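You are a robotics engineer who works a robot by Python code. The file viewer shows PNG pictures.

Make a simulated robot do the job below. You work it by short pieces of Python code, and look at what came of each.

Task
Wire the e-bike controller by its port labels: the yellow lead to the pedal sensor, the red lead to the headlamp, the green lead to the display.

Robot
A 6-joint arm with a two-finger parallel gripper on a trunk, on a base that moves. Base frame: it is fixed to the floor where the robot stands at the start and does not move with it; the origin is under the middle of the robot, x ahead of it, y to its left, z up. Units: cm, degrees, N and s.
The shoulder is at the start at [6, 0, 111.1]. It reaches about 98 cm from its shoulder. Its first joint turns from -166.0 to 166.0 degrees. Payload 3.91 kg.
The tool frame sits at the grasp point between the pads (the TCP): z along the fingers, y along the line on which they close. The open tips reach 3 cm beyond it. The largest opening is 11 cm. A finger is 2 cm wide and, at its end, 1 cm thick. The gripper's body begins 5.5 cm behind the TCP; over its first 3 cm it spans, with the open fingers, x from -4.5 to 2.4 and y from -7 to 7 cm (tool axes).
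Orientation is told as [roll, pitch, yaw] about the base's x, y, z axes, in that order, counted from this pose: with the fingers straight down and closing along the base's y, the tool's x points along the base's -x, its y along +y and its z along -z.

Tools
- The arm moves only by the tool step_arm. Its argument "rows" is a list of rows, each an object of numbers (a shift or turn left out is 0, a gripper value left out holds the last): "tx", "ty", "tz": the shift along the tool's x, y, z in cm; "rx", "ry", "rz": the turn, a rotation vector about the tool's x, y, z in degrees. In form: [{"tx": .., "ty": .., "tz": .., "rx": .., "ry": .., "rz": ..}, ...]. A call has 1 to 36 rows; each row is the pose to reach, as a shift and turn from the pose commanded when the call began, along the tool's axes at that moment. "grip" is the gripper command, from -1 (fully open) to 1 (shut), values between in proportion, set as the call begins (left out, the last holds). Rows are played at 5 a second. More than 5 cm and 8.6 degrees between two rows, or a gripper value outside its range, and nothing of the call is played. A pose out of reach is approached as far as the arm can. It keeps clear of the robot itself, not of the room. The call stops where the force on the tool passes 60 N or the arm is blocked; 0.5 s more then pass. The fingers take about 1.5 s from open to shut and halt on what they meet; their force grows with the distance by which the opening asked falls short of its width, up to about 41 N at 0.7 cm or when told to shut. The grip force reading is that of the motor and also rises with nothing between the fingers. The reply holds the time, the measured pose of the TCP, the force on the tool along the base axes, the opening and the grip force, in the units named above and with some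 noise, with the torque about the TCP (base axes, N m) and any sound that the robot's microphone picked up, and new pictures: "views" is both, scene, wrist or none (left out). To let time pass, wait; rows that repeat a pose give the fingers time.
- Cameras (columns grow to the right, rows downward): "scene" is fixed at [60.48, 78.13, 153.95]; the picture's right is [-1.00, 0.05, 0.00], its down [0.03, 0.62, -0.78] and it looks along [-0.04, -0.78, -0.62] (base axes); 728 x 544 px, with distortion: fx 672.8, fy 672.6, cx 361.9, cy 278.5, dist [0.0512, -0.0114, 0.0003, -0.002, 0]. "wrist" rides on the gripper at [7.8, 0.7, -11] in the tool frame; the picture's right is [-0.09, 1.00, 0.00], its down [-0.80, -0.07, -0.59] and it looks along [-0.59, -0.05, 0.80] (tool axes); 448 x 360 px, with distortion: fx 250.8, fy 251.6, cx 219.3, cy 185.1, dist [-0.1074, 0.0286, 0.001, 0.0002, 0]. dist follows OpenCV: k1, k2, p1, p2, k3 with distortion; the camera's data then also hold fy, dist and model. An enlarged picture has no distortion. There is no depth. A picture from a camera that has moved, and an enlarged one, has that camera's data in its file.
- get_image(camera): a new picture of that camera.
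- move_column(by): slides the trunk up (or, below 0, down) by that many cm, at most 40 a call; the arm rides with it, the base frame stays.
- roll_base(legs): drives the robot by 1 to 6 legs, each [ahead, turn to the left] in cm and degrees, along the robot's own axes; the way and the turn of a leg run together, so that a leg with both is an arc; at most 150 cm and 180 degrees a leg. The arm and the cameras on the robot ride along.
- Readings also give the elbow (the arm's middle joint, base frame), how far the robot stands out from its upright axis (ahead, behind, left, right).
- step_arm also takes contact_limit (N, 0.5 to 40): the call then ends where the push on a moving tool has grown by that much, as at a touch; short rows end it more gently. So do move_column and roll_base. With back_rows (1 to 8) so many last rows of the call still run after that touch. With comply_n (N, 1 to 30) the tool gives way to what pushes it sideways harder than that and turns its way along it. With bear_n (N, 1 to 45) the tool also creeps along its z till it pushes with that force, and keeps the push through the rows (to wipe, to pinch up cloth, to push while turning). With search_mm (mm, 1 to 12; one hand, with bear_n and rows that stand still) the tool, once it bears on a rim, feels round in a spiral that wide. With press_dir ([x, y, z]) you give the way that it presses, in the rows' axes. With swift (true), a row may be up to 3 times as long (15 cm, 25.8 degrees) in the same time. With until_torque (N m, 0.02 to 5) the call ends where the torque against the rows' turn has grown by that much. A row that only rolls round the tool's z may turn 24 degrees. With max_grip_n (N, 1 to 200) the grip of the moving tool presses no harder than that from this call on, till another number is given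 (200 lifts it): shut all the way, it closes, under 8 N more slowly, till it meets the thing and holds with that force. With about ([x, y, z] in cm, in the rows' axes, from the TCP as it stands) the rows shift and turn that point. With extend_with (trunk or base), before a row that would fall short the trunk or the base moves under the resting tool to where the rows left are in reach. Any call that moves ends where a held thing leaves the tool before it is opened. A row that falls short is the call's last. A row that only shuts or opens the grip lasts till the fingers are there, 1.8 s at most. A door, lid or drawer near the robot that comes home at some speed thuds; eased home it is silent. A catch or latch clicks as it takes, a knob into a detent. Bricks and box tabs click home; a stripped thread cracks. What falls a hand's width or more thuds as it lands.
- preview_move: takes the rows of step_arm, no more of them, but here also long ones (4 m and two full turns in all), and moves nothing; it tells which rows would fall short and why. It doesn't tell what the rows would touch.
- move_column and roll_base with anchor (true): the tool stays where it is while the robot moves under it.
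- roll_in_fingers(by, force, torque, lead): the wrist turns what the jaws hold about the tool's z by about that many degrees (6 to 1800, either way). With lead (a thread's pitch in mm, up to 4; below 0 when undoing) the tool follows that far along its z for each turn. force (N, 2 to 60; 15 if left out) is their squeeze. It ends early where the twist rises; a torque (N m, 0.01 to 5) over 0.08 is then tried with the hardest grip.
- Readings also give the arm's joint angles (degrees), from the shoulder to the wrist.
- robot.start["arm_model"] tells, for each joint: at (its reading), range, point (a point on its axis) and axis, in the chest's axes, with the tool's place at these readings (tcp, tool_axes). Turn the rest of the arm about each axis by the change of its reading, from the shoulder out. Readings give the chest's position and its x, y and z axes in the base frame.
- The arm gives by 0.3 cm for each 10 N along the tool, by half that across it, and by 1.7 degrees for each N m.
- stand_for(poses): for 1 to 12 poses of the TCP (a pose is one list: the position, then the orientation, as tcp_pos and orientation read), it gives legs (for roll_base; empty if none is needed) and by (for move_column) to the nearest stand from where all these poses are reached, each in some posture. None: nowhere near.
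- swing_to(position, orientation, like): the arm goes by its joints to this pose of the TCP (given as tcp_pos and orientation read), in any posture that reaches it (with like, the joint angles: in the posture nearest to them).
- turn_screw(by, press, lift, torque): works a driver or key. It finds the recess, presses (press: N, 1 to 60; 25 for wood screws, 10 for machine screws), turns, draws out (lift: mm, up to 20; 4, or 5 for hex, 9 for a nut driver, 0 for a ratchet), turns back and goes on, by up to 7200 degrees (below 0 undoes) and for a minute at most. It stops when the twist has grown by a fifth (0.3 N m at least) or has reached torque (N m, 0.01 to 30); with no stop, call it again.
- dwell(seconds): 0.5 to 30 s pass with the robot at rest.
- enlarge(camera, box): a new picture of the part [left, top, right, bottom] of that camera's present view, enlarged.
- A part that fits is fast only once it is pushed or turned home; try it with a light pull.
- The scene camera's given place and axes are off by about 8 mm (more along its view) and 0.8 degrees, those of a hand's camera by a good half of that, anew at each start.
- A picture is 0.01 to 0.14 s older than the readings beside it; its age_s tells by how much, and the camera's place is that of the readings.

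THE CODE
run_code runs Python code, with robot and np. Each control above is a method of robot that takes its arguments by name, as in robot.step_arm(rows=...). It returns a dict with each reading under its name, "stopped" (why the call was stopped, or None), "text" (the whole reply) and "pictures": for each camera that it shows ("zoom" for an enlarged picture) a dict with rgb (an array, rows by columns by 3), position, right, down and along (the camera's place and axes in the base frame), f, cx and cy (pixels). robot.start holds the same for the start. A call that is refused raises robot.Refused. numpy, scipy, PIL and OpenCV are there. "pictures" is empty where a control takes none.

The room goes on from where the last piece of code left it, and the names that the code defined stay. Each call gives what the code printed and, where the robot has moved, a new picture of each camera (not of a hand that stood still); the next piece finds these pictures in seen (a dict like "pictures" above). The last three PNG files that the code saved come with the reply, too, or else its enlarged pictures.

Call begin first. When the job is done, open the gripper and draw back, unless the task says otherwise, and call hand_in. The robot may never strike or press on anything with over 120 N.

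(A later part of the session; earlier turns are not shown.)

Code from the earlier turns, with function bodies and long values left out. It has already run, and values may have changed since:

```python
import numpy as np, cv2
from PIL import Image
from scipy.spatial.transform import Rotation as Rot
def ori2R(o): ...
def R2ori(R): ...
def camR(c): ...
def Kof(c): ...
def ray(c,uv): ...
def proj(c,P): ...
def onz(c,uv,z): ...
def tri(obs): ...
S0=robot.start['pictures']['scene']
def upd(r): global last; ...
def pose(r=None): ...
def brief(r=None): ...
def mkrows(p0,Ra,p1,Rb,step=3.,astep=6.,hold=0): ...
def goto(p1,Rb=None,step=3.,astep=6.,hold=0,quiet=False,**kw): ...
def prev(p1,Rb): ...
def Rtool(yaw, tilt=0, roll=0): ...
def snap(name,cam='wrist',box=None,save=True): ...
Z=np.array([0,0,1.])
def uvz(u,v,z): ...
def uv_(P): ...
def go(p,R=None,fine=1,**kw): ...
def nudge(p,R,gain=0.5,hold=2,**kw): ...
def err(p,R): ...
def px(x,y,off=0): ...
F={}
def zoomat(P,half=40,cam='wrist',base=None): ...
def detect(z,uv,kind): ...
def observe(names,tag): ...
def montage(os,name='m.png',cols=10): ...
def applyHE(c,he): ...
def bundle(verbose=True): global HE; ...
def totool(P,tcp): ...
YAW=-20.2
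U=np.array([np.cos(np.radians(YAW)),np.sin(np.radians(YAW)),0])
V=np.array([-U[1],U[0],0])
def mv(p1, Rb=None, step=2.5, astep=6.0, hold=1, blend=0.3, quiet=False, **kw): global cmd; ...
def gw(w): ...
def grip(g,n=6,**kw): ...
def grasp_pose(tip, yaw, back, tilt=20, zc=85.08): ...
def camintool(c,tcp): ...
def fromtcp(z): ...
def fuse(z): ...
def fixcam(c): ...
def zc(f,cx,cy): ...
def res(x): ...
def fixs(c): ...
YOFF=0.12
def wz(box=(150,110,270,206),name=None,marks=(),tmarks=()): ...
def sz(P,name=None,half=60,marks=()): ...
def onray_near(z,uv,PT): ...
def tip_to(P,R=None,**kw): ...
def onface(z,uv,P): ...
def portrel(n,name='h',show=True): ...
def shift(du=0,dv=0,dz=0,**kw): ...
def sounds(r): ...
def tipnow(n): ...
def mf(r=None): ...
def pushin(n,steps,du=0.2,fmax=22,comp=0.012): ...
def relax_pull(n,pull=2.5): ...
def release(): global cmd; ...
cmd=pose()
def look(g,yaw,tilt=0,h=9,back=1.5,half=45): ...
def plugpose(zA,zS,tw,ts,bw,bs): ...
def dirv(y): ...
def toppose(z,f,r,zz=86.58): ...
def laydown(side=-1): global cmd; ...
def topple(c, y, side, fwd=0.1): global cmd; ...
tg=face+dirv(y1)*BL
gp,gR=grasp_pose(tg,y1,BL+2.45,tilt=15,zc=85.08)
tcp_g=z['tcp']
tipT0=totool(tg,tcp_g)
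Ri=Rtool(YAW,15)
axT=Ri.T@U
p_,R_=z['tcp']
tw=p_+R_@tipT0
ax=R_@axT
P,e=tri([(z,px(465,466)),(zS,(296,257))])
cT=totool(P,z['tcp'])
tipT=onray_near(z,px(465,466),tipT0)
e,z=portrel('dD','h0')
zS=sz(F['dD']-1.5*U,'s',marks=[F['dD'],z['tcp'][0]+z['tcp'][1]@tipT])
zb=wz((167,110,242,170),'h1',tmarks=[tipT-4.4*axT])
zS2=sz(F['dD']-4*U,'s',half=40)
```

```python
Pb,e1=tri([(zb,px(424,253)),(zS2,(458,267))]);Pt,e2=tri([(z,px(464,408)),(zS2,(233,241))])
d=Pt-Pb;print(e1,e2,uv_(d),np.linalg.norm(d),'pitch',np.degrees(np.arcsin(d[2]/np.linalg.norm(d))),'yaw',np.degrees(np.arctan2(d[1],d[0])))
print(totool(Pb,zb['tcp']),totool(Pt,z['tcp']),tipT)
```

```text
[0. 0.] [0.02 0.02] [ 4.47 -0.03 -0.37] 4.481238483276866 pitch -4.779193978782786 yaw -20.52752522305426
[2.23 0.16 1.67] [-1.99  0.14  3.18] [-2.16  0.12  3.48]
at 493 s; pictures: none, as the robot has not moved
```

```python
def boxedges(lo,hi):
    import itertools
    c=np.array(list(itertools.product(*zip(lo,hi))),float)
    return [(c[i],c[j]) for i in range(8) for j in range(i+1,8) if bin(i^j).count('1')==1]
def overlay(zc_,tcp,tip,pitch,scale,port=None,opening=1.55):
    im=np.array(Image.fromarray(zc_['rgb']).resize((zc_['rgb'].shape[1]*scale,zc_['rgb'].shape[0]*scale),Image.BICUBIC))
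    p,R=tcp
    M=Ri.T@np.stack([U,V,Z],1)@Rot.from_euler('y',-pitch,degrees=True).as_matrix()
    def ln(a,b,col):
        q=(proj(zc_,np.array([a,b]))+0.5)*scale-0.5;cv2.line(im,tuple(np.round(q[0]).astype(int).tolist()),tuple(np.round(q[1]).astype(int).tolist()),col,1,cv2.LINE_AA)
    for lo,hi in [((-0.9,-0.6,-0.22),(0,0.6,0.22)),((-3.6,-0.8,-0.44),(-0.9,0.8,0.44)),((-4.5,0,0),(-3.6,0,0))]:
        for a,b in boxedges(lo,hi): ln(p+R@(tip+M@a),p+R@(tip+M@b),(255,255,0))
    for a,b in boxedges((-1,YOFF+opening/2,0.4),(1,YOFF+opening/2+1,3)): ln(p+R@a,p+R@b,(255,0,255))
    if port is not None:
        for a,b in boxedges((0,-0.68,-0.28),(0,0.68,0.28)): ln(port+uvz(*a),port+uvz(*b),(0,255,255))
    return im
Image.fromarray(overlay(zS2,z['tcp'],tipT,-4.5,2,F['dD'])[200:800,200:1100]).save('o1.png')
Image.fromarray(np.hstack([overlay(z,z['tcp'],tipT,-4.5,2,F['dD'])[:,150:700],overlay(zb,z['tcp'],tipT,-4.5,2,F['dD'])[:,200:750]])).save('o2.png')
```

```text
at 493 s; pictures: o1.png, o2.png
```

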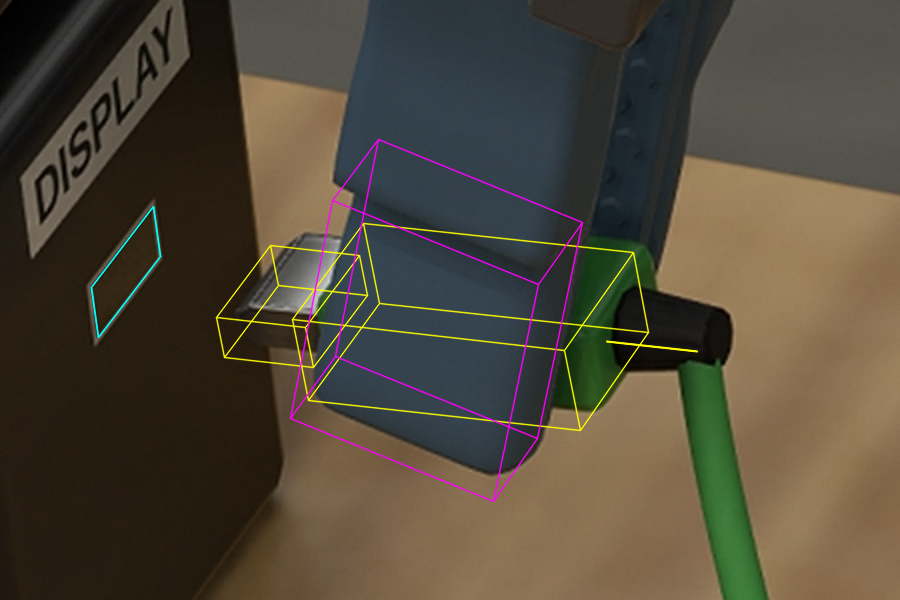

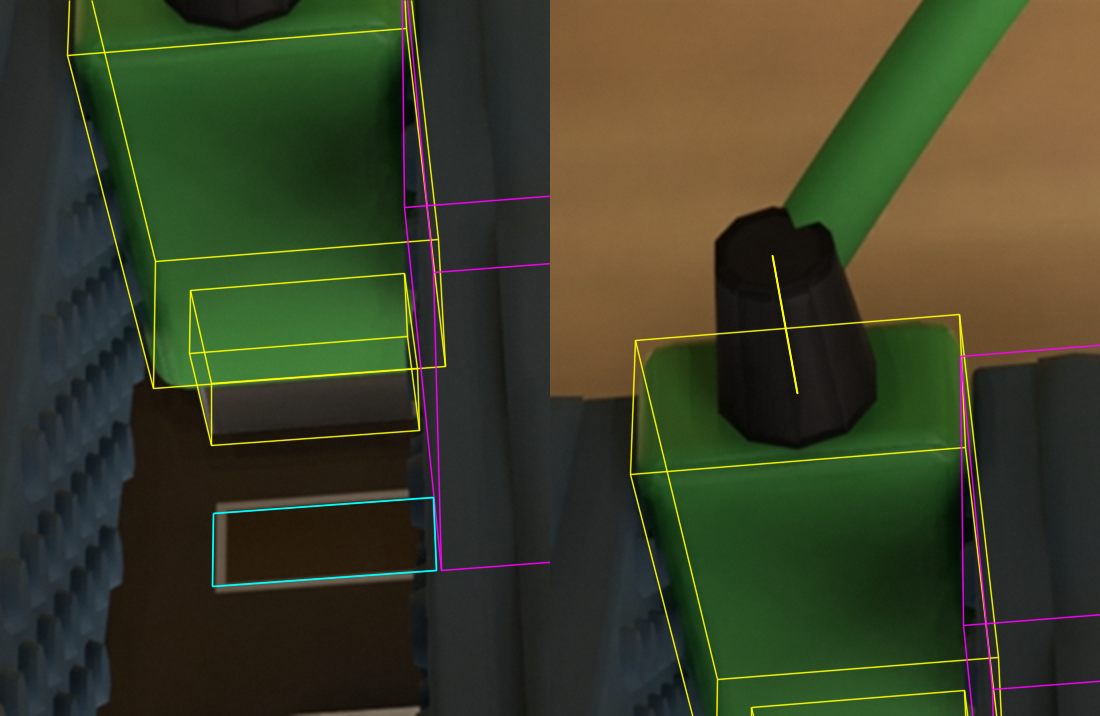

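```python
tipT=np.array([-2.07,0.12,3.32])
Ri=Rtool(YAW,19.5);axT=Ri.T@U
tip_to(F['dD']-1.2*U,step=0.6,hold=3,astep=2,contact_limit=5)
e,z=portrel('dD','h0')
shift(-e[0]-0.45,-e[1]*0.5,-e[2]*0.5,contact_limit=4)
e,z=portrel('dD',show=False)
zS2=sz(F['dD']-3*U,None,half=40)
Image.fromarray(overlay(zS2,z['tcp'],tipT,0,2,F['dD'])[200:800,200:1100]).save('o1.png')
Image.fromarray(overlay(z,z['tcp'],tipT,0,2,F['dD'])).save('o2.png')
```

```text
t 494.8 pos [70.34, -12.58, 92.06] ori [0.1, -19.3, -20.2] F [0.0, 0.6, 0.2] M [0.02, 0.05, 0.01] open 1.46 gf 40.9 stop None
NOT seen [0. 0. 0.] tip-port [-1.11 -0.09 -0.05] ori [  0.15 -19.22 -20.24]
t 496.5 pos [70.87, -12.78, 92.07] ori [0.2, -19.2, -20.3] F [0.3, -0.2, -0.2] M [0.0, 0.0, 0.01] open 1.46 gf 40.7 stop None
NOT seen [0. 0. 0.] tip-port [-0.51 -0.06 -0.03] ori [  0.17 -19.19 -20.26]
at 497 s; pictures: scene, wrist, h0.png, o1.png, o2.png
```

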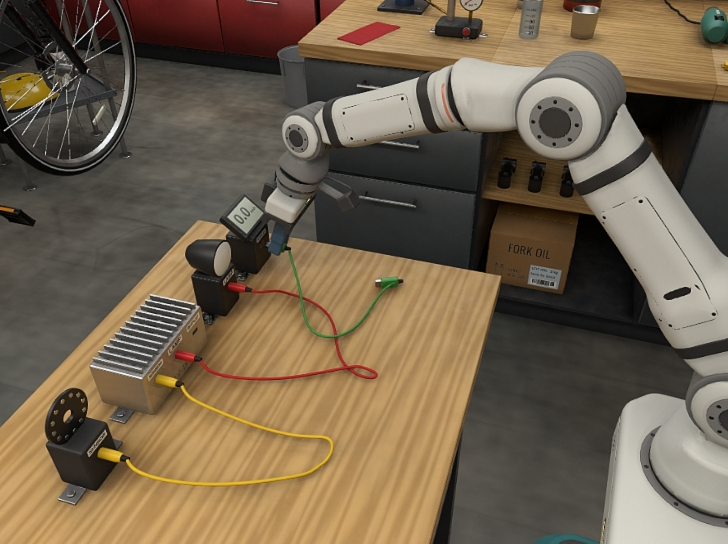

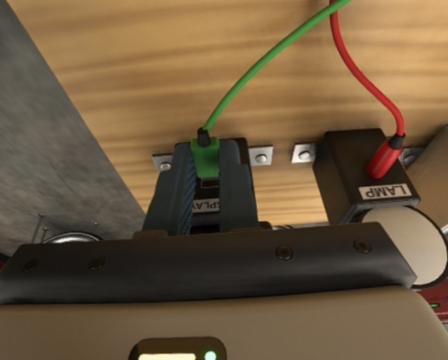

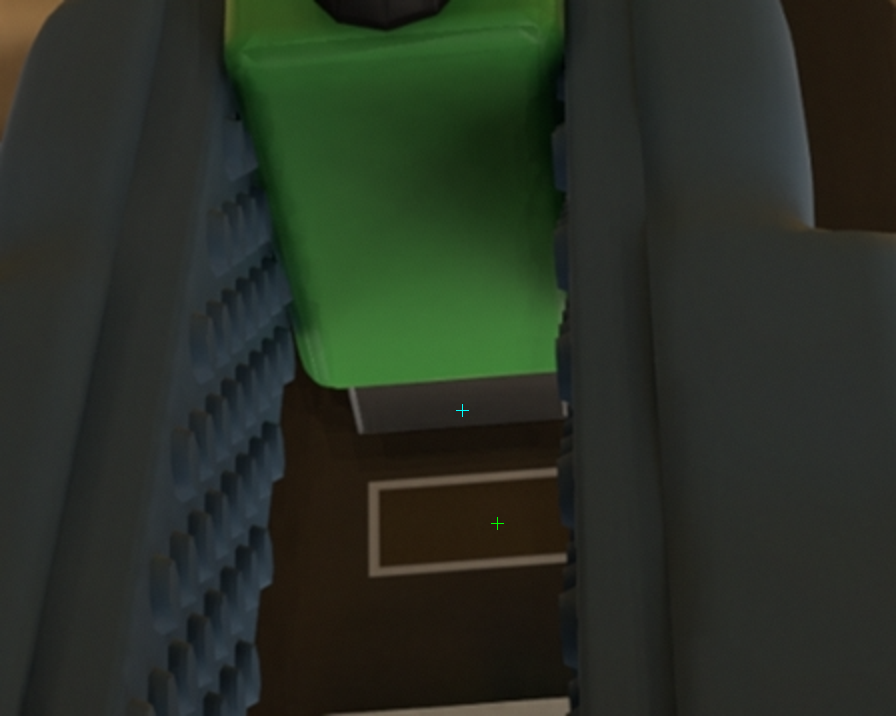

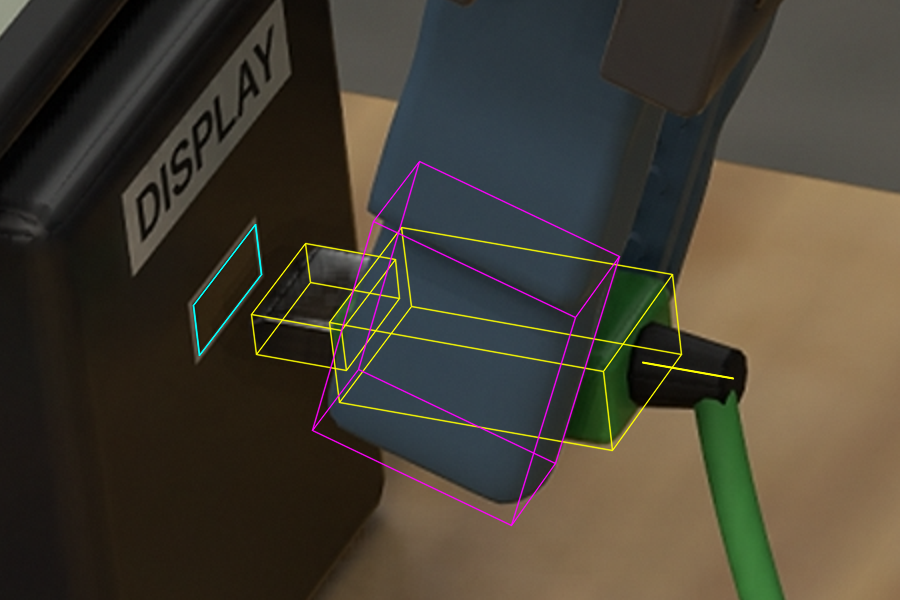

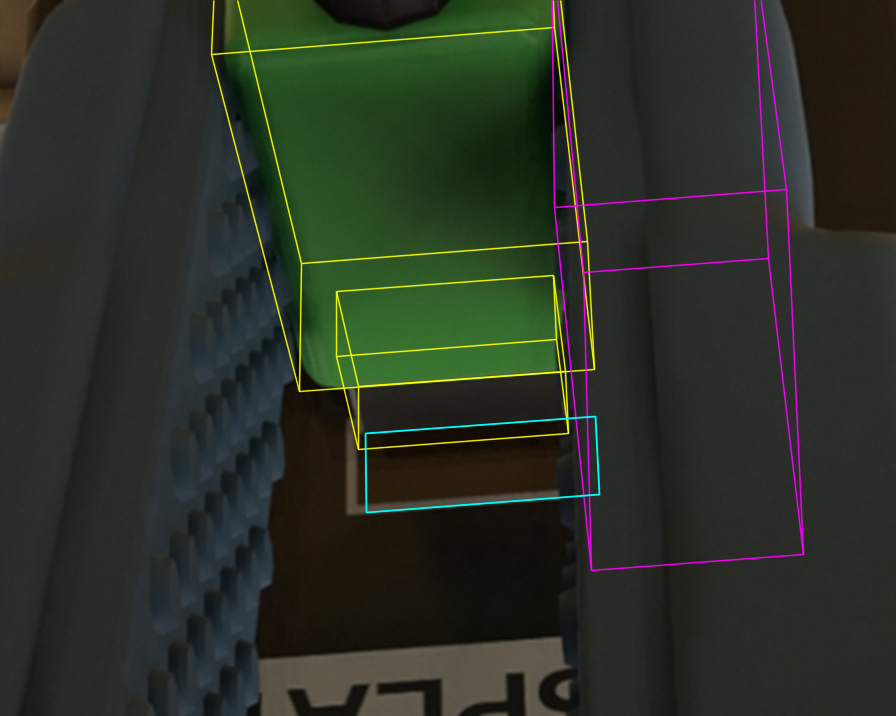

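```python
r=shift(0.95,0.0,-0.02,step=0.1,contact_limit=6);print(mf(),sounds(r))
e,z=portrel('dD','h0')
```

```text
t 499.6 pos [71.69, -13.09, 92.2] ori [0.1, -19.0, -20.1] F [-4.7, 2.2, 1.0] M [0.01, 0.06, 0.03] open 1.46 gf 40.8 stop None
[-4.22  0.29  0.58] []
NOT seen [0. 0. 0.] tip-port [ 0.28 -0.06  0.01] ori [  0.11 -18.91 -20.11]
at 500 s; pictures: scene, wrist, h0.png
```

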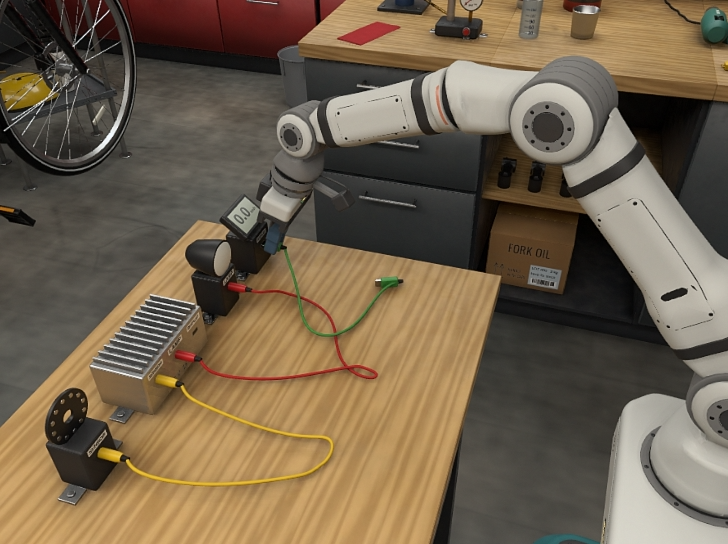

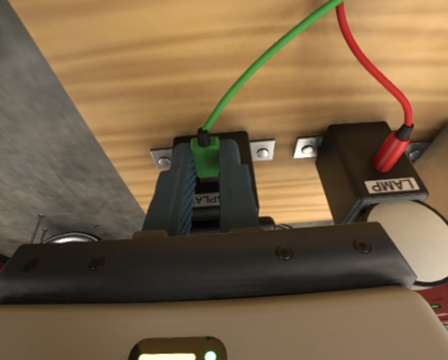

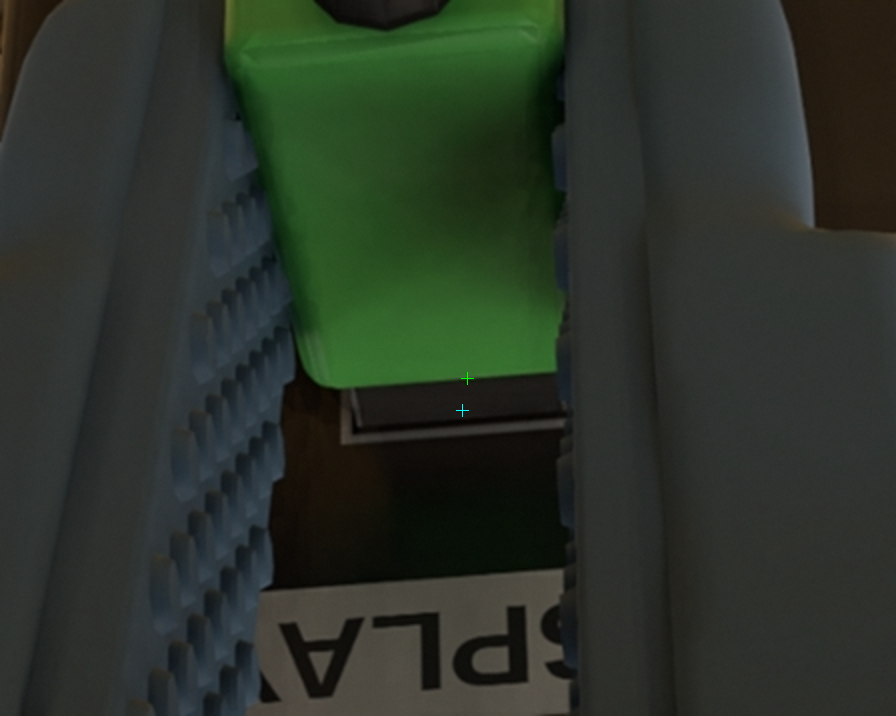

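```python
pushin('dD',8,du=0.2,fmax=16)
e,z=portrel('dD','h1')
```

```text
tip [ 0.33 -0.03 -0.08] F [-5.31 -1.39 -1.08] M [0.03, 0.21, -0.04] []
tip [ 0.44 -0.05 -0.11] F [-8.66 -0.55 -1.14] M [0.06, 0.24, 0.0] []
tip [ 0.81 -0.06 -0.06] F [-9.15  1.02 -0.66] M [0.08, 0.24, 0.06] []
tip [0.86 0.02 0.  ] F [-8.87  0.06 -1.61] M [0.12, 0.28, -0.01] ['heard: snap']
tip [ 1.    0.08 -0.06] F [-12.07  -0.78  -0.04] M [0.09, 0.31, -0.02] []
tip [ 1.01  0.08 -0.05] F [-16.39  -1.66  -0.02] M [0.12, 0.38, -0.03] []
NOT seen [0. 0. 0.] tip-port [ 1.   0.1 -0.1] ori [  0.   -18.6  -20.33]
at 508 s; pictures: scene, wrist, h1.png
```

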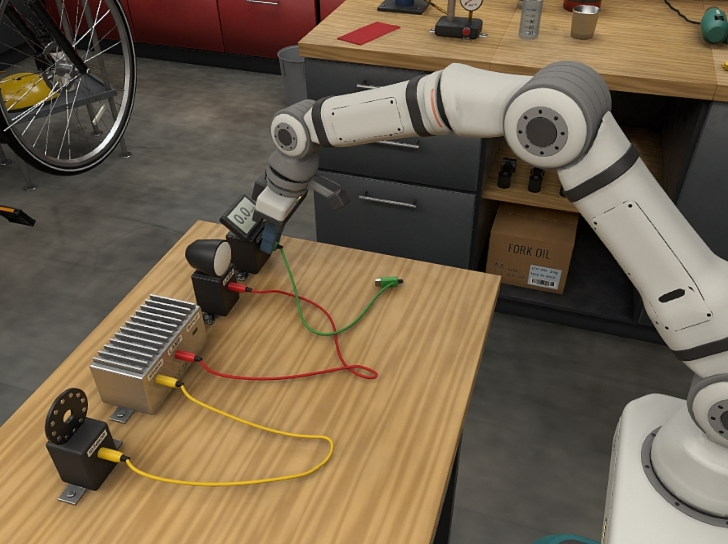

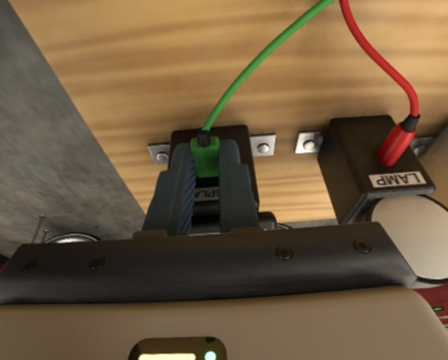

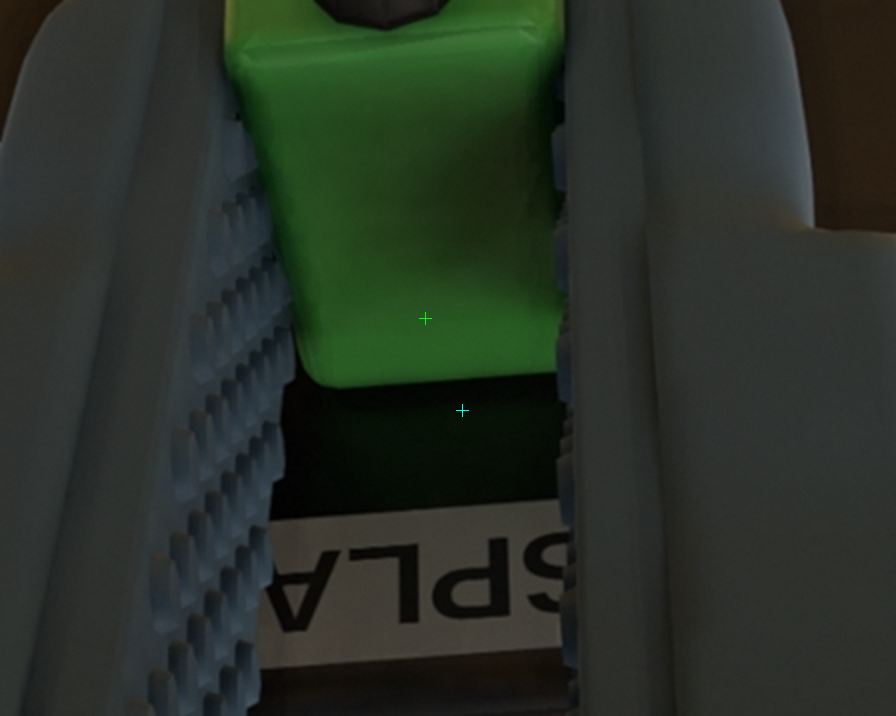

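```python
relax_pull('dD',pull=1.5)
release()
g=onz(fixs(S0),(388,283),85.8)
zA,zS=look(g,-10,-10,h=8,back=1.0,half=48)
s_=sz(F['dD']-2*U,'s2')
```

```text
tip [ 1.01  0.08 -0.06] F [-13.73  -1.11   0.2 ] []
tip [ 1.    0.08 -0.05] F [-9.53 -0.01 -0.4 ] []
tip [ 1.    0.07 -0.05] F [-6.2   0.41 -1.47] []
tip [ 1.01  0.09 -0.05] F [-3.79 -0.5  -0.92] []
tip [ 1.01  0.09 -0.05] F [-1.11 -0.1  -2.34] []
tip [ 1.01  0.08 -0.05] F [ 1.43  0.44 -2.28] []
tip [ 1.    0.06 -0.05] F [ 3.01 -0.81  0.24] []
[2.37 0.98 0.59]
t 516.7 pos [72.29, -13.27, 91.92] ori [0.0, -19.7, -20.2] F [-0.6, 0.5, -0.2] M [0.01, 0.0, -0.03] open 3.16 gf 0.1 stop None
[]
t 518.6 pos [71.13, -12.84, 95.37] ori [0.0, -19.7, -20.2] F [0.1, 0.5, -0.2] M [-0.01, 0.01, 0.0] open 3.16 gf 0.0 stop None
t 519.7 pos [67.47, -11.69, 99.44] ori [0.0, -19.7, -20.2] F [-0.2, 0.7, 0.3] M [0.03, -0.02, 0.02] open 3.16 gf 0.2 stop None
t 521.7 pos [53.0, -7.02, 96.19] ori [-0.1, 10.1, -10.1] F [0.3, 0.2, -0.4] M [-0.03, 0.01, -0.01] open 5.95 gf 0.0 stop None
at 522 s; pictures: scene, wrist, h.png, s.png, s2.png
```

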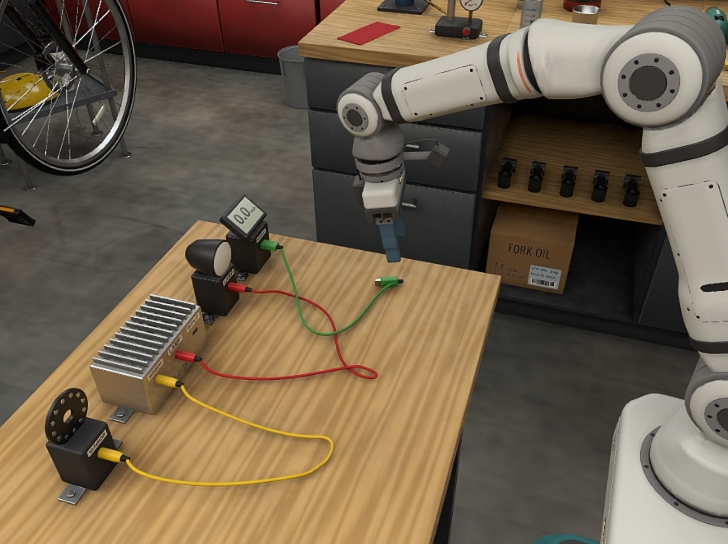

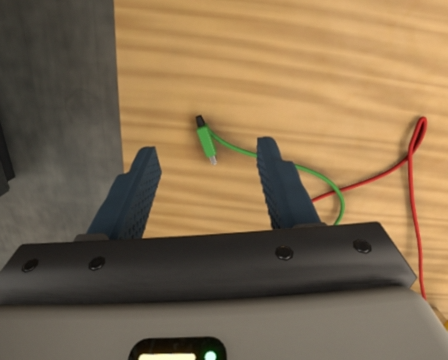

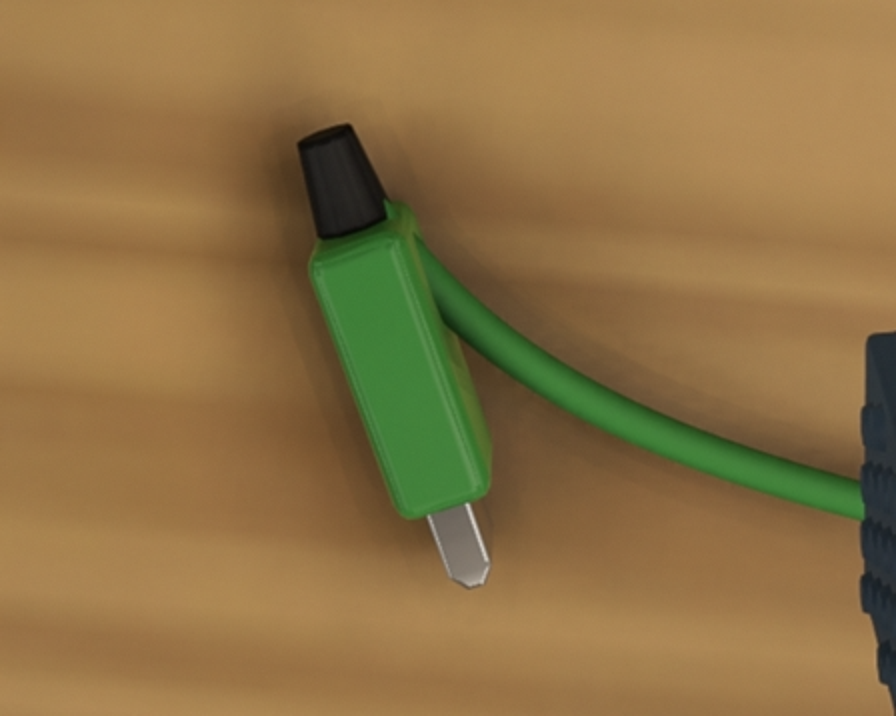

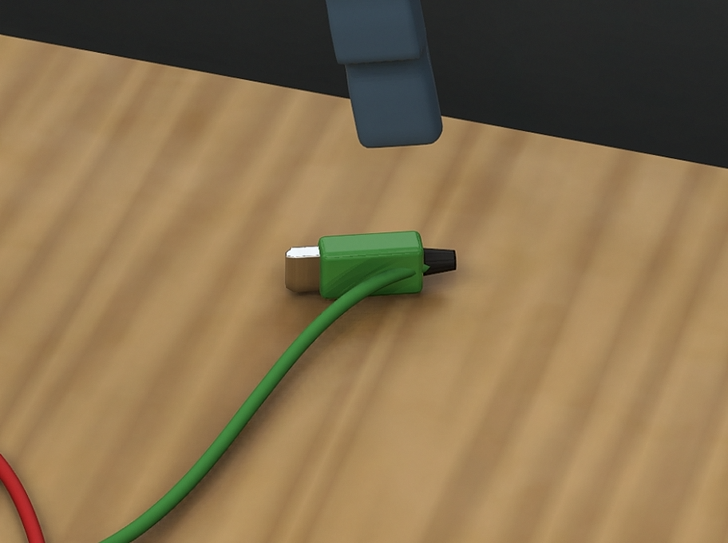

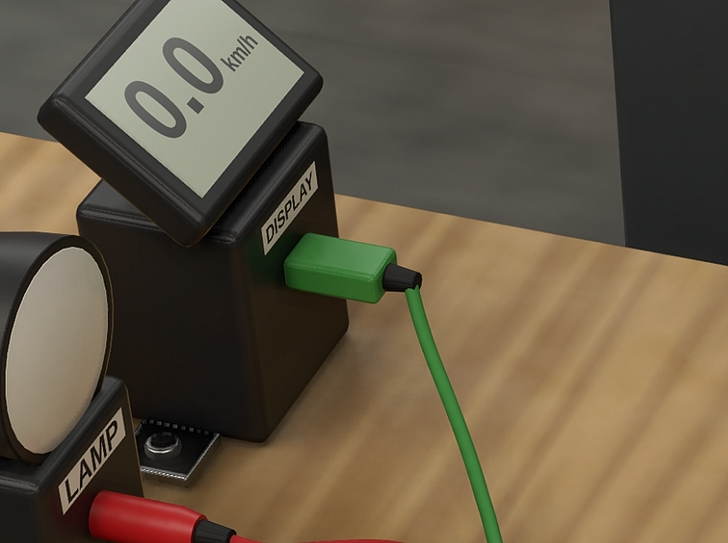

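```python
c2,y2=toppose(zA,(445,506),(357,252))
gR=Rtool(y2,0);gp=np.array([c2[0],c2[1],85.95+3])-gR@np.array([0,YOFF,0])+0.45*dirv(y2)
mv(gp+[0,0,5],gR,grip=gw(2.2))
mv(gp+[0,0,1.3],gR,hold=3,step=1.2)
z=wz((140,90,280,202),'h',marks=[c2,c2+1.3*dirv(y2),c2-1.3*dirv(y2)],tmarks=[(1,YOFF+1.1,3),(1,YOFF-1.1,3)])
r=mv(gp,gR,step=0.3,hold=2,contact_limit=4)
grip(1,9,max_grip_n=25)
mv(cmd[0]+[0,0,4],step=0.7,hold=2)
z=wz((140,90,280,202),'h1')
```

```text
[53.63 -7.49 86.58] [52.92 11.49 86.58] 2.4930498911286194 2.619106208056509
t 523.4 pos [54.13, -7.52, 93.96] ori [0.2, 0.3, 2.1] F [0.3, -0.7, -0.3] M [0.0, 0.03, 0.03] open 2.17 gf 0.0 stop None
t 524.9 pos [53.87, -7.48, 90.39] ori [0.2, 0.3, 2.7] F [-0.4, -0.5, -0.4] M [-0.04, 0.01, -0.03] open 2.17 gf 0.1 stop None
t 526.5 pos [54.03, -7.42, 88.91] ori [0.2, -0.2, 2.6] F [0.1, -0.4, 0.4] M [0.02, 0.03, -0.04] open 2.17 gf 0.1 stop None
t 529.1 pos [54.08, -7.44, 88.92] ori [0.2, -0.2, 2.6] F [0.2, -0.4, 0.7] M [-0.02, -0.03, 0.0] open 0.91 gf 26.9 stop None
t 530.8 pos [54.02, -7.54, 92.76] ori [0.1, -0.2, 2.6] F [0.2, 0.3, 0.7] M [0.0, -0.04, 0.0] open 0.91 gf 27.3 stop None
at 531 s; pictures: scene, wrist, h.png, h1.png
```

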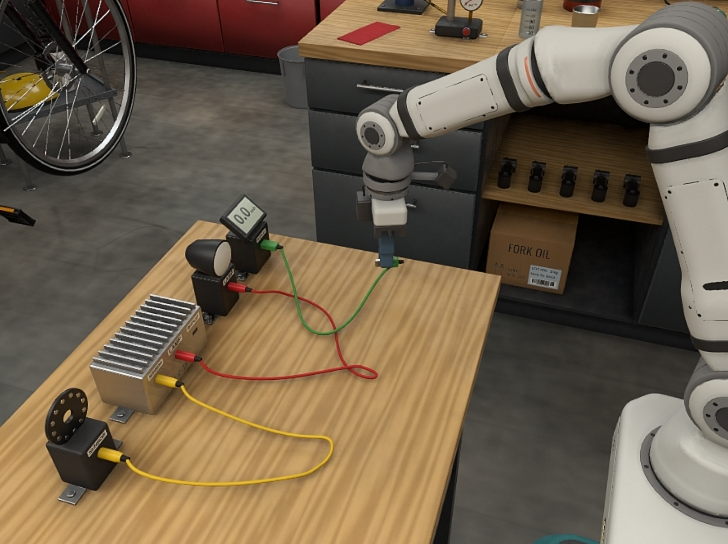

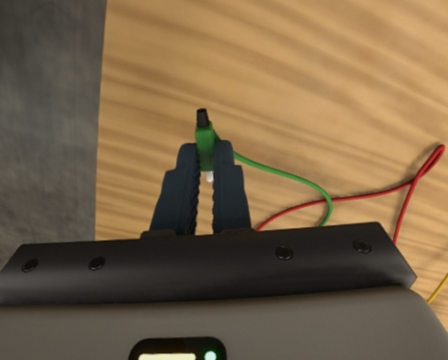

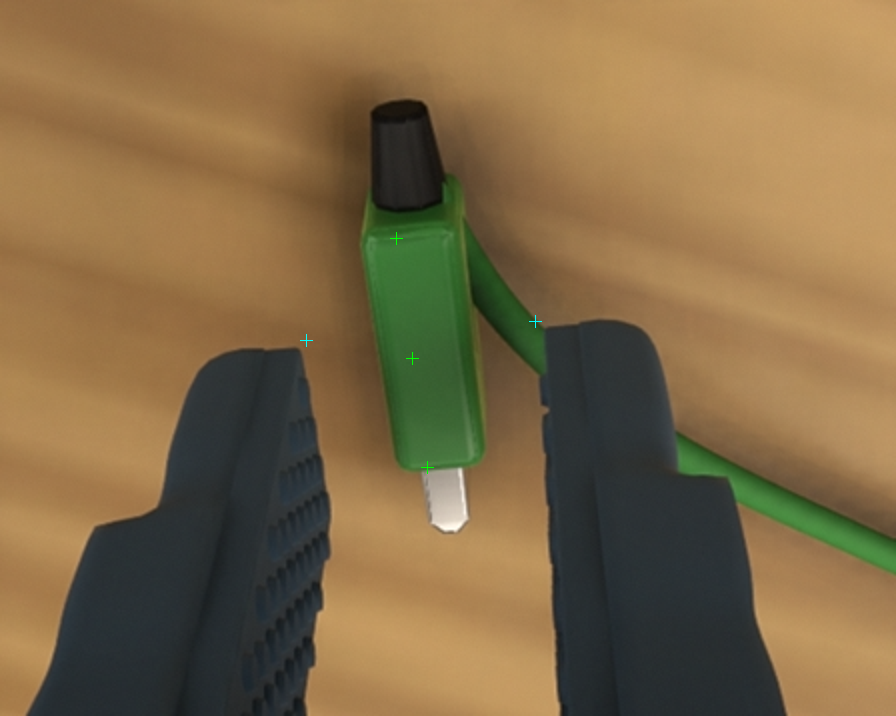

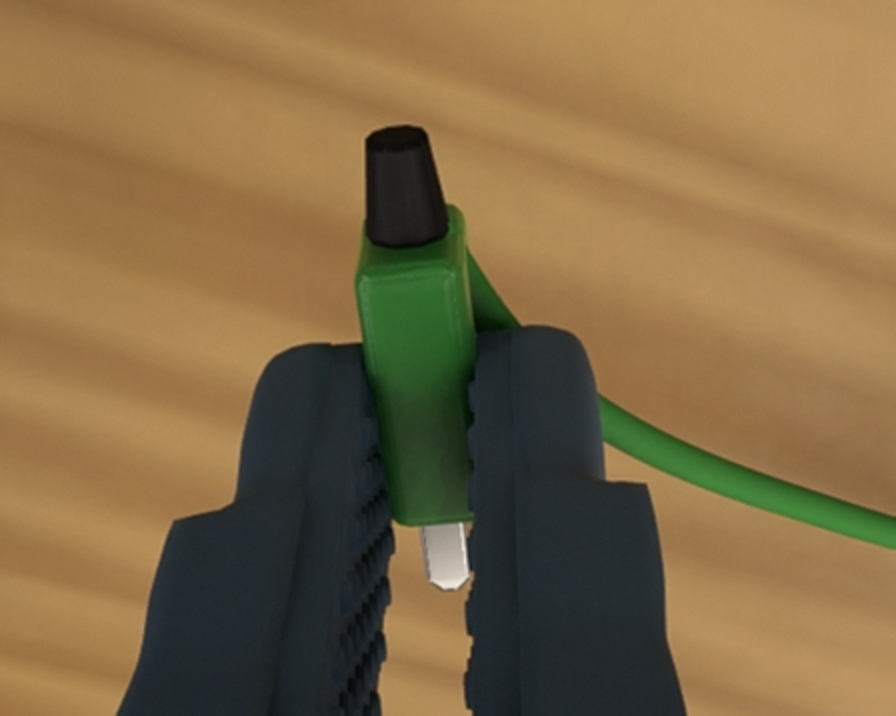

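```python
R0_=Rtool(YAW,0)
mv(uvz(47,14,99),R0_,step=1,hold=0,contact_limit=3)
mv(uvz(43,24,100),R0_,step=1,hold=0,contact_limit=3)
mv(uvz(49,35,100),R0_,step=1,hold=2,contact_limit=3)
```

```text
t 535.0 pos [48.92, -2.96, 99.0] ori [-0.3, -0.2, -20.5] F [-0.1, -0.1, 0.4] M [-0.03, -0.02, 0.02] open 0.91 gf 27.3 stop None
t 539.9 pos [48.68, 7.64, 99.94] ori [0.2, 0.0, -20.6] F [0.0, 0.1, 0.0] M [0.0, -0.03, -0.01] open 0.91 gf 27.8 stop None
t 545.5 pos [58.0, 15.7, 100.03] ori [0.2, 0.0, -20.0] F [-0.6, 0.4, 0.9] M [0.01, -0.02, 0.04] open 0.91 gf 27.2 stop None
at 546 s; pictures: scene, wrist
```

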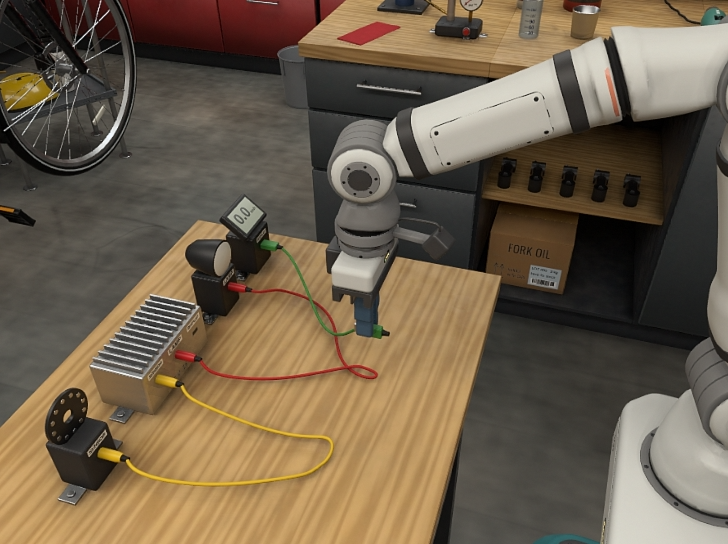

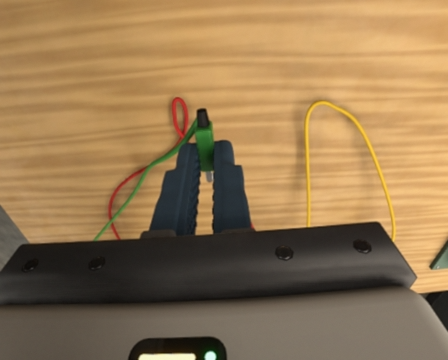

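```python
mv(uvz(58,37,98),R0_,step=1,hold=0,contact_limit=3)
mv(uvz(65,33,94),R0_,step=1,hold=0,contact_limit=3)
mv(uvz(65.5,31,90.5),R0_,step=0.8,hold=3,contact_limit=3)
```

```text
t 550.8 pos [67.16, 14.99, 98.02] ori [0.3, 0.0, -20.0] F [-0.4, -0.4, -1.2] M [0.04, -0.01, 0.03] open 0.91 gf 26.9 stop None
t 554.9 pos [72.36, 8.4, 94.04] ori [-0.3, 0.0, -20.0] F [-0.1, -0.2, -0.1] M [0.0, 0.0, 0.0] open 0.91 gf 26.7 stop None
t 557.3 pos [72.21, 6.49, 90.42] ori [-0.3, 0.0, -20.0] F [0.1, 0.0, -0.3] M [-0.01, -0.01, -0.02] open 0.91 gf 27.2 stop None
at 557 s; pictures: scene, wrist
```

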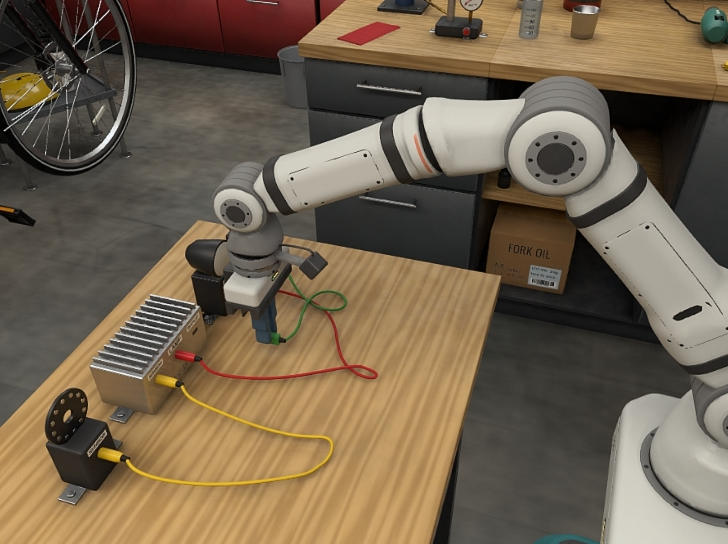

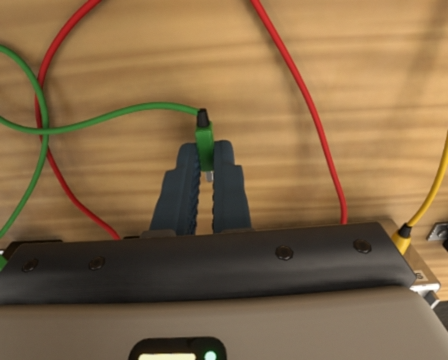

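```python
r=mv(uvz(65.5,31,88.7),R0_,step=0.15,contact_limit=2.5)
grip(gw(2.6),5)
mv(cmd[0]+[0,0,4],step=0.8)
mv(uvz(64,31,96),Rtool(YAW,-5),hold=3,grip=gw(5))
upd(robot.dwell(seconds=0.5))
base=fixcam(robot.get_image(camera='wrist')['pictures']['wrist']);u,v=proj(base,uvz(65,31,86))[0]
zA=wz((u-45,v-36,u+45,v+36),'h')
```

```text
t 560.4 pos [72.24, 6.6, 88.9] ori [-0.2, 0.0, -20.2] F [-0.7, 0.7, 1.2] M [0.04, 0.04, 0.0] open 0.91 gf 27.3 stop stopped in row 13: the force on the tool changed by as much as was asked; the commanded pose now lies on the row's line, as far along as the tool got
t 561.7 pos [72.26, 6.59, 88.87] ori [-0.2, 0.0, -20.2] F [0.0, -1.0, -0.4] M [0.02, 0.02, -0.02] open 2.62 gf 0.1 stop None
t 563.1 pos [72.27, 6.65, 92.63] ori [-0.2, 0.0, -20.2] F [0.9, -0.1, 0.3] M [0.0, -0.03, -0.02] open 2.62 gf 0.2 stop None
t 564.1 pos [70.71, 7.09, 96.03] ori [0.2, 5.0, -20.2] F [-0.5, -0.5, -0.4] M [0.01, -0.01, -0.02] open 5.01 gf 0.1 stop None
at 565 s; pictures: scene, wrist, h.png
```

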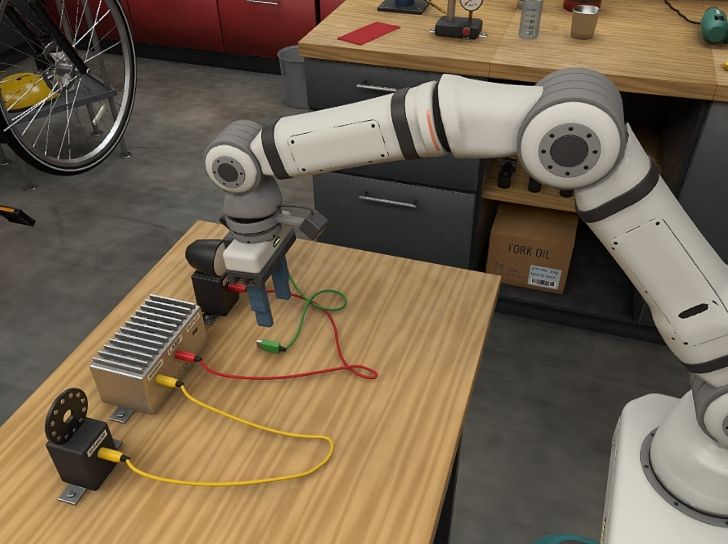

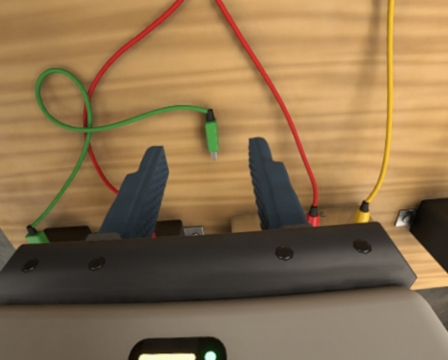

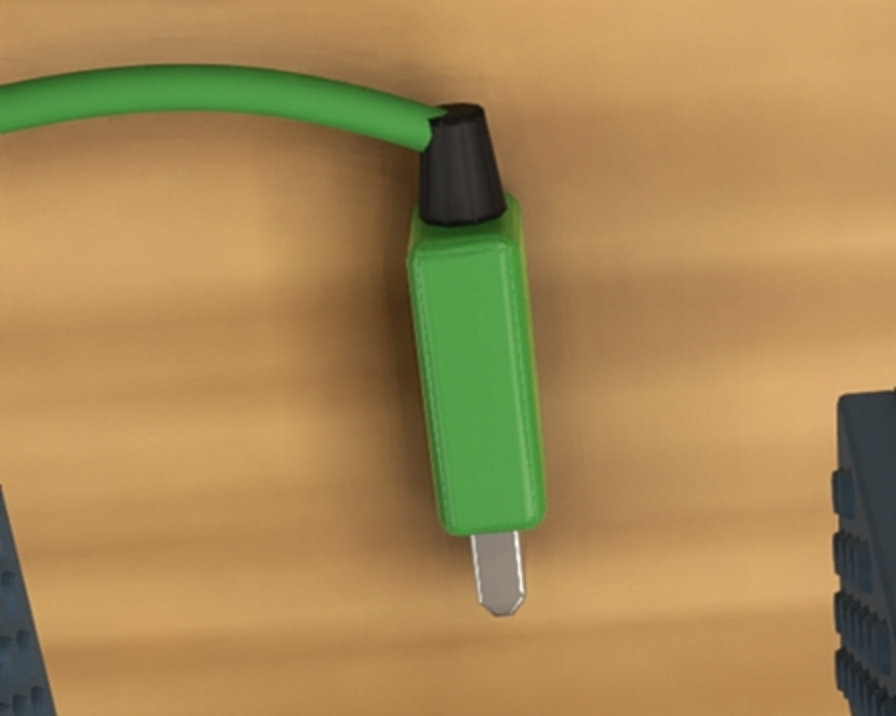

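```python
c2,y2=toppose(zA,(491,530),(463,249))
grip(1,6)
piv=topple(c2,y2,+1)
zA,zS=look(piv+0.8*V,-20,-8,h=7,back=1.0,half=42)
```

```text
[71.87  6.86 86.58] [65.08 31.25 86.58] -20.56083691497816 2.637157996431693
t 567.8 pos [70.74, 7.07, 96.02] ori [0.2, 5.1, -20.2] F [-0.5, -0.5, 0.1] M [-0.05, 0.04, -0.02] open 0.0 gf 0.1 stop None
t 568.8 pos [71.08, 4.68, 95.09] ori [-0.1, 0.0, -20.7] F [-0.6, -0.2, 0.8] M [0.01, 0.01, -0.02] open 0.0 gf 0.0 stop None
t 571.7 pos [71.28, 4.85, 89.01] ori [-0.1, 0.0, -20.7] F [0.1, 0.7, -0.8] M [-0.03, -0.01, 0.01] open 0.0 gf 0.1 stop None
t 574.9 pos [72.42, 7.58, 88.96] ori [-0.1, 0.0, -20.7] F [-0.6, 0.9, 1.6] M [0.03, 0.01, 0.03] open 0.0 gf 0.0 stop None
t 577.0 pos [72.41, 7.58, 93.13] ori [-0.1, 0.0, -20.7] F [0.8, 0.3, -0.1] M [0.02, -0.01, 0.0] open 0.0 gf 0.1 stop None
t 578.1 pos [71.44, 8.39, 95.07] ori [0.2, 8.1, -19.8] F [-0.8, 0.1, -0.4] M [-0.01, 0.01, -0.01] open 5.96 gf 0.0 stop None
at 579 s; pictures: scene, wrist, h.png, s.png
```

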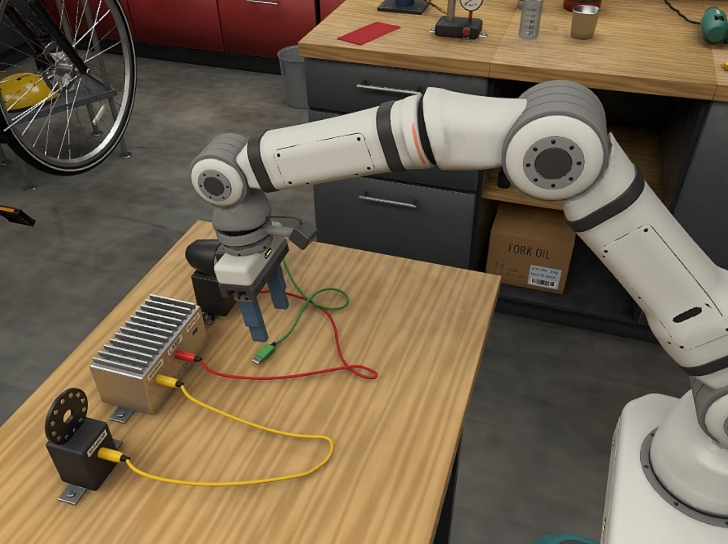

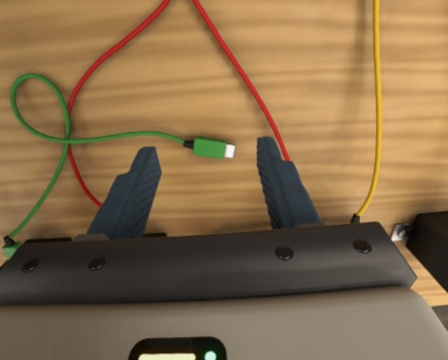

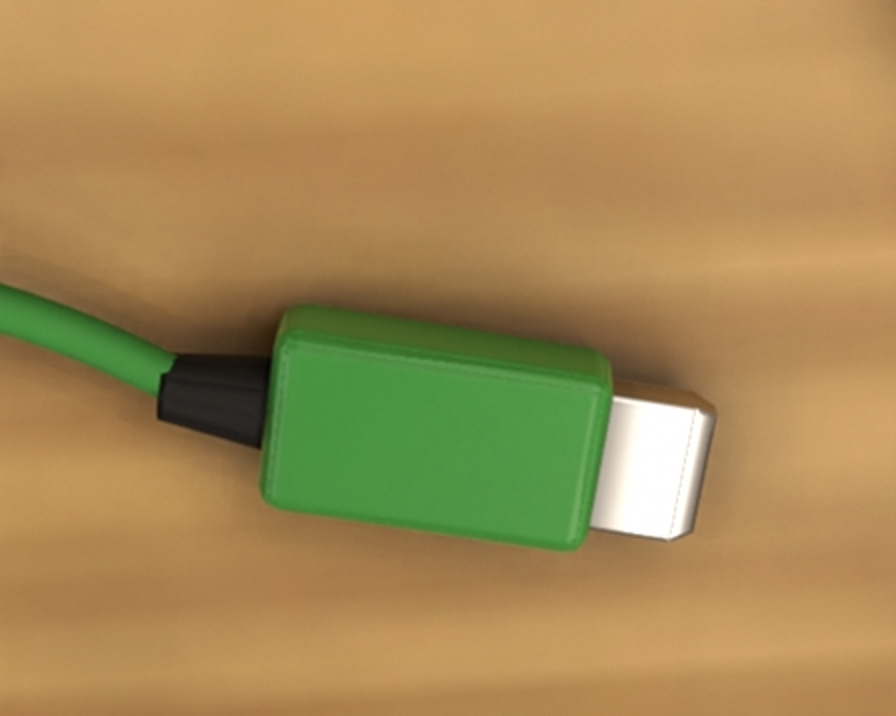

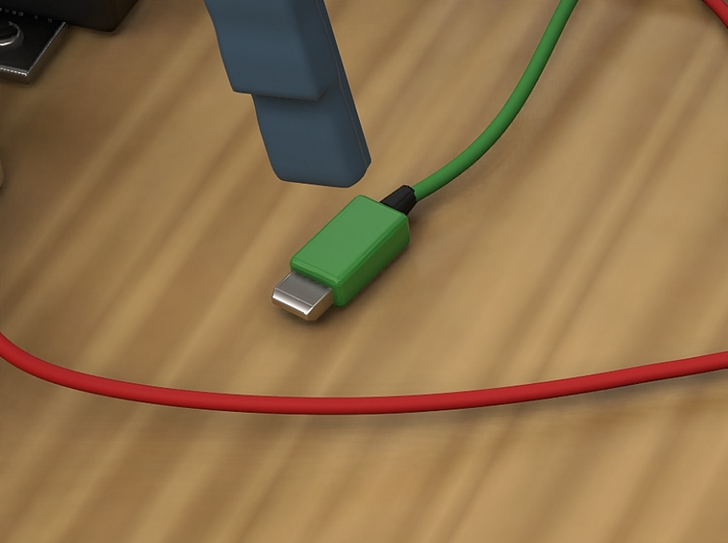

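```python
for a,b in [((268,502),(361,196)),((286,337),(406,218)),((606,378),(337,284)),((580,545),(291,263))]: print(*tri([(zA,px(*a)),(zS,b)]))
c2,y2=toppose(zA,(596,461),(274,419),85.88)
face=onz(zA,px(598,461),85.88);tg=onz(zA,px(704,474),85.55);BL=(tg-face)@dirv(y2);print(face,tg,BL)
tg=face+dirv(y2)*BL;tg[2]=85.44
gp,gR=grasp_pose(tg,y2,BL+2.45,tilt=15,zc=85.08)
prev(gp+[0,0,5],gR)
mv(gp+[0,0,7]-2*U,Rtool(20,5),grip=gw(3.4))
mv(gp+[0,0,6],gR)
mv(gp+[0,0,1.4],gR,step=0.8,hold=3,contact_limit=4)
z=wz((140,90,280,202),'h',marks=[face,tg,face-2.7*dirv(y2)],tmarks=[(1,YOFF+1.7,3),(1,YOFF-1.7,3)])
```

```text
[72.54  6.24 85.83] [0.05 0.05]
[71.38  7.01 85.76] [0.02 0.02]
[72.82  9.25 85.8 ] [0.02 0.02]
[74.02  8.46 85.81] [0.03 0.03]
[72.68  7.76 85.88] [65.53 32.38 85.88] 57.458259621831594 2.691600525867479
[73.41  8.91 85.88] [74.01  9.63 85.55] 0.9328687075860334
every row is in reach
t 581.0 pos [70.31, 7.53, 95.26] ori [-0.1, -5.1, 20.3] F [0.3, -0.2, 0.7] M [-0.01, 0.03, 0.02] open 3.45 gf 0.0 stop None
t 582.8 pos [72.2, 6.79, 94.15] ori [-0.2, -15.1, 57.7] F [0.5, 0.4, -1.0] M [0.01, 0.01, 0.0] open 3.45 gf 0.0 stop None
t 585.4 pos [72.29, 6.75, 89.6] ori [-0.1, -15.0, 57.5] F [0.0, 0.1, -1.1] M [-0.05, -0.01, 0.02] open 3.45 gf 0.1 stop None
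at 585 s; pictures: scene, wrist, h.png
```

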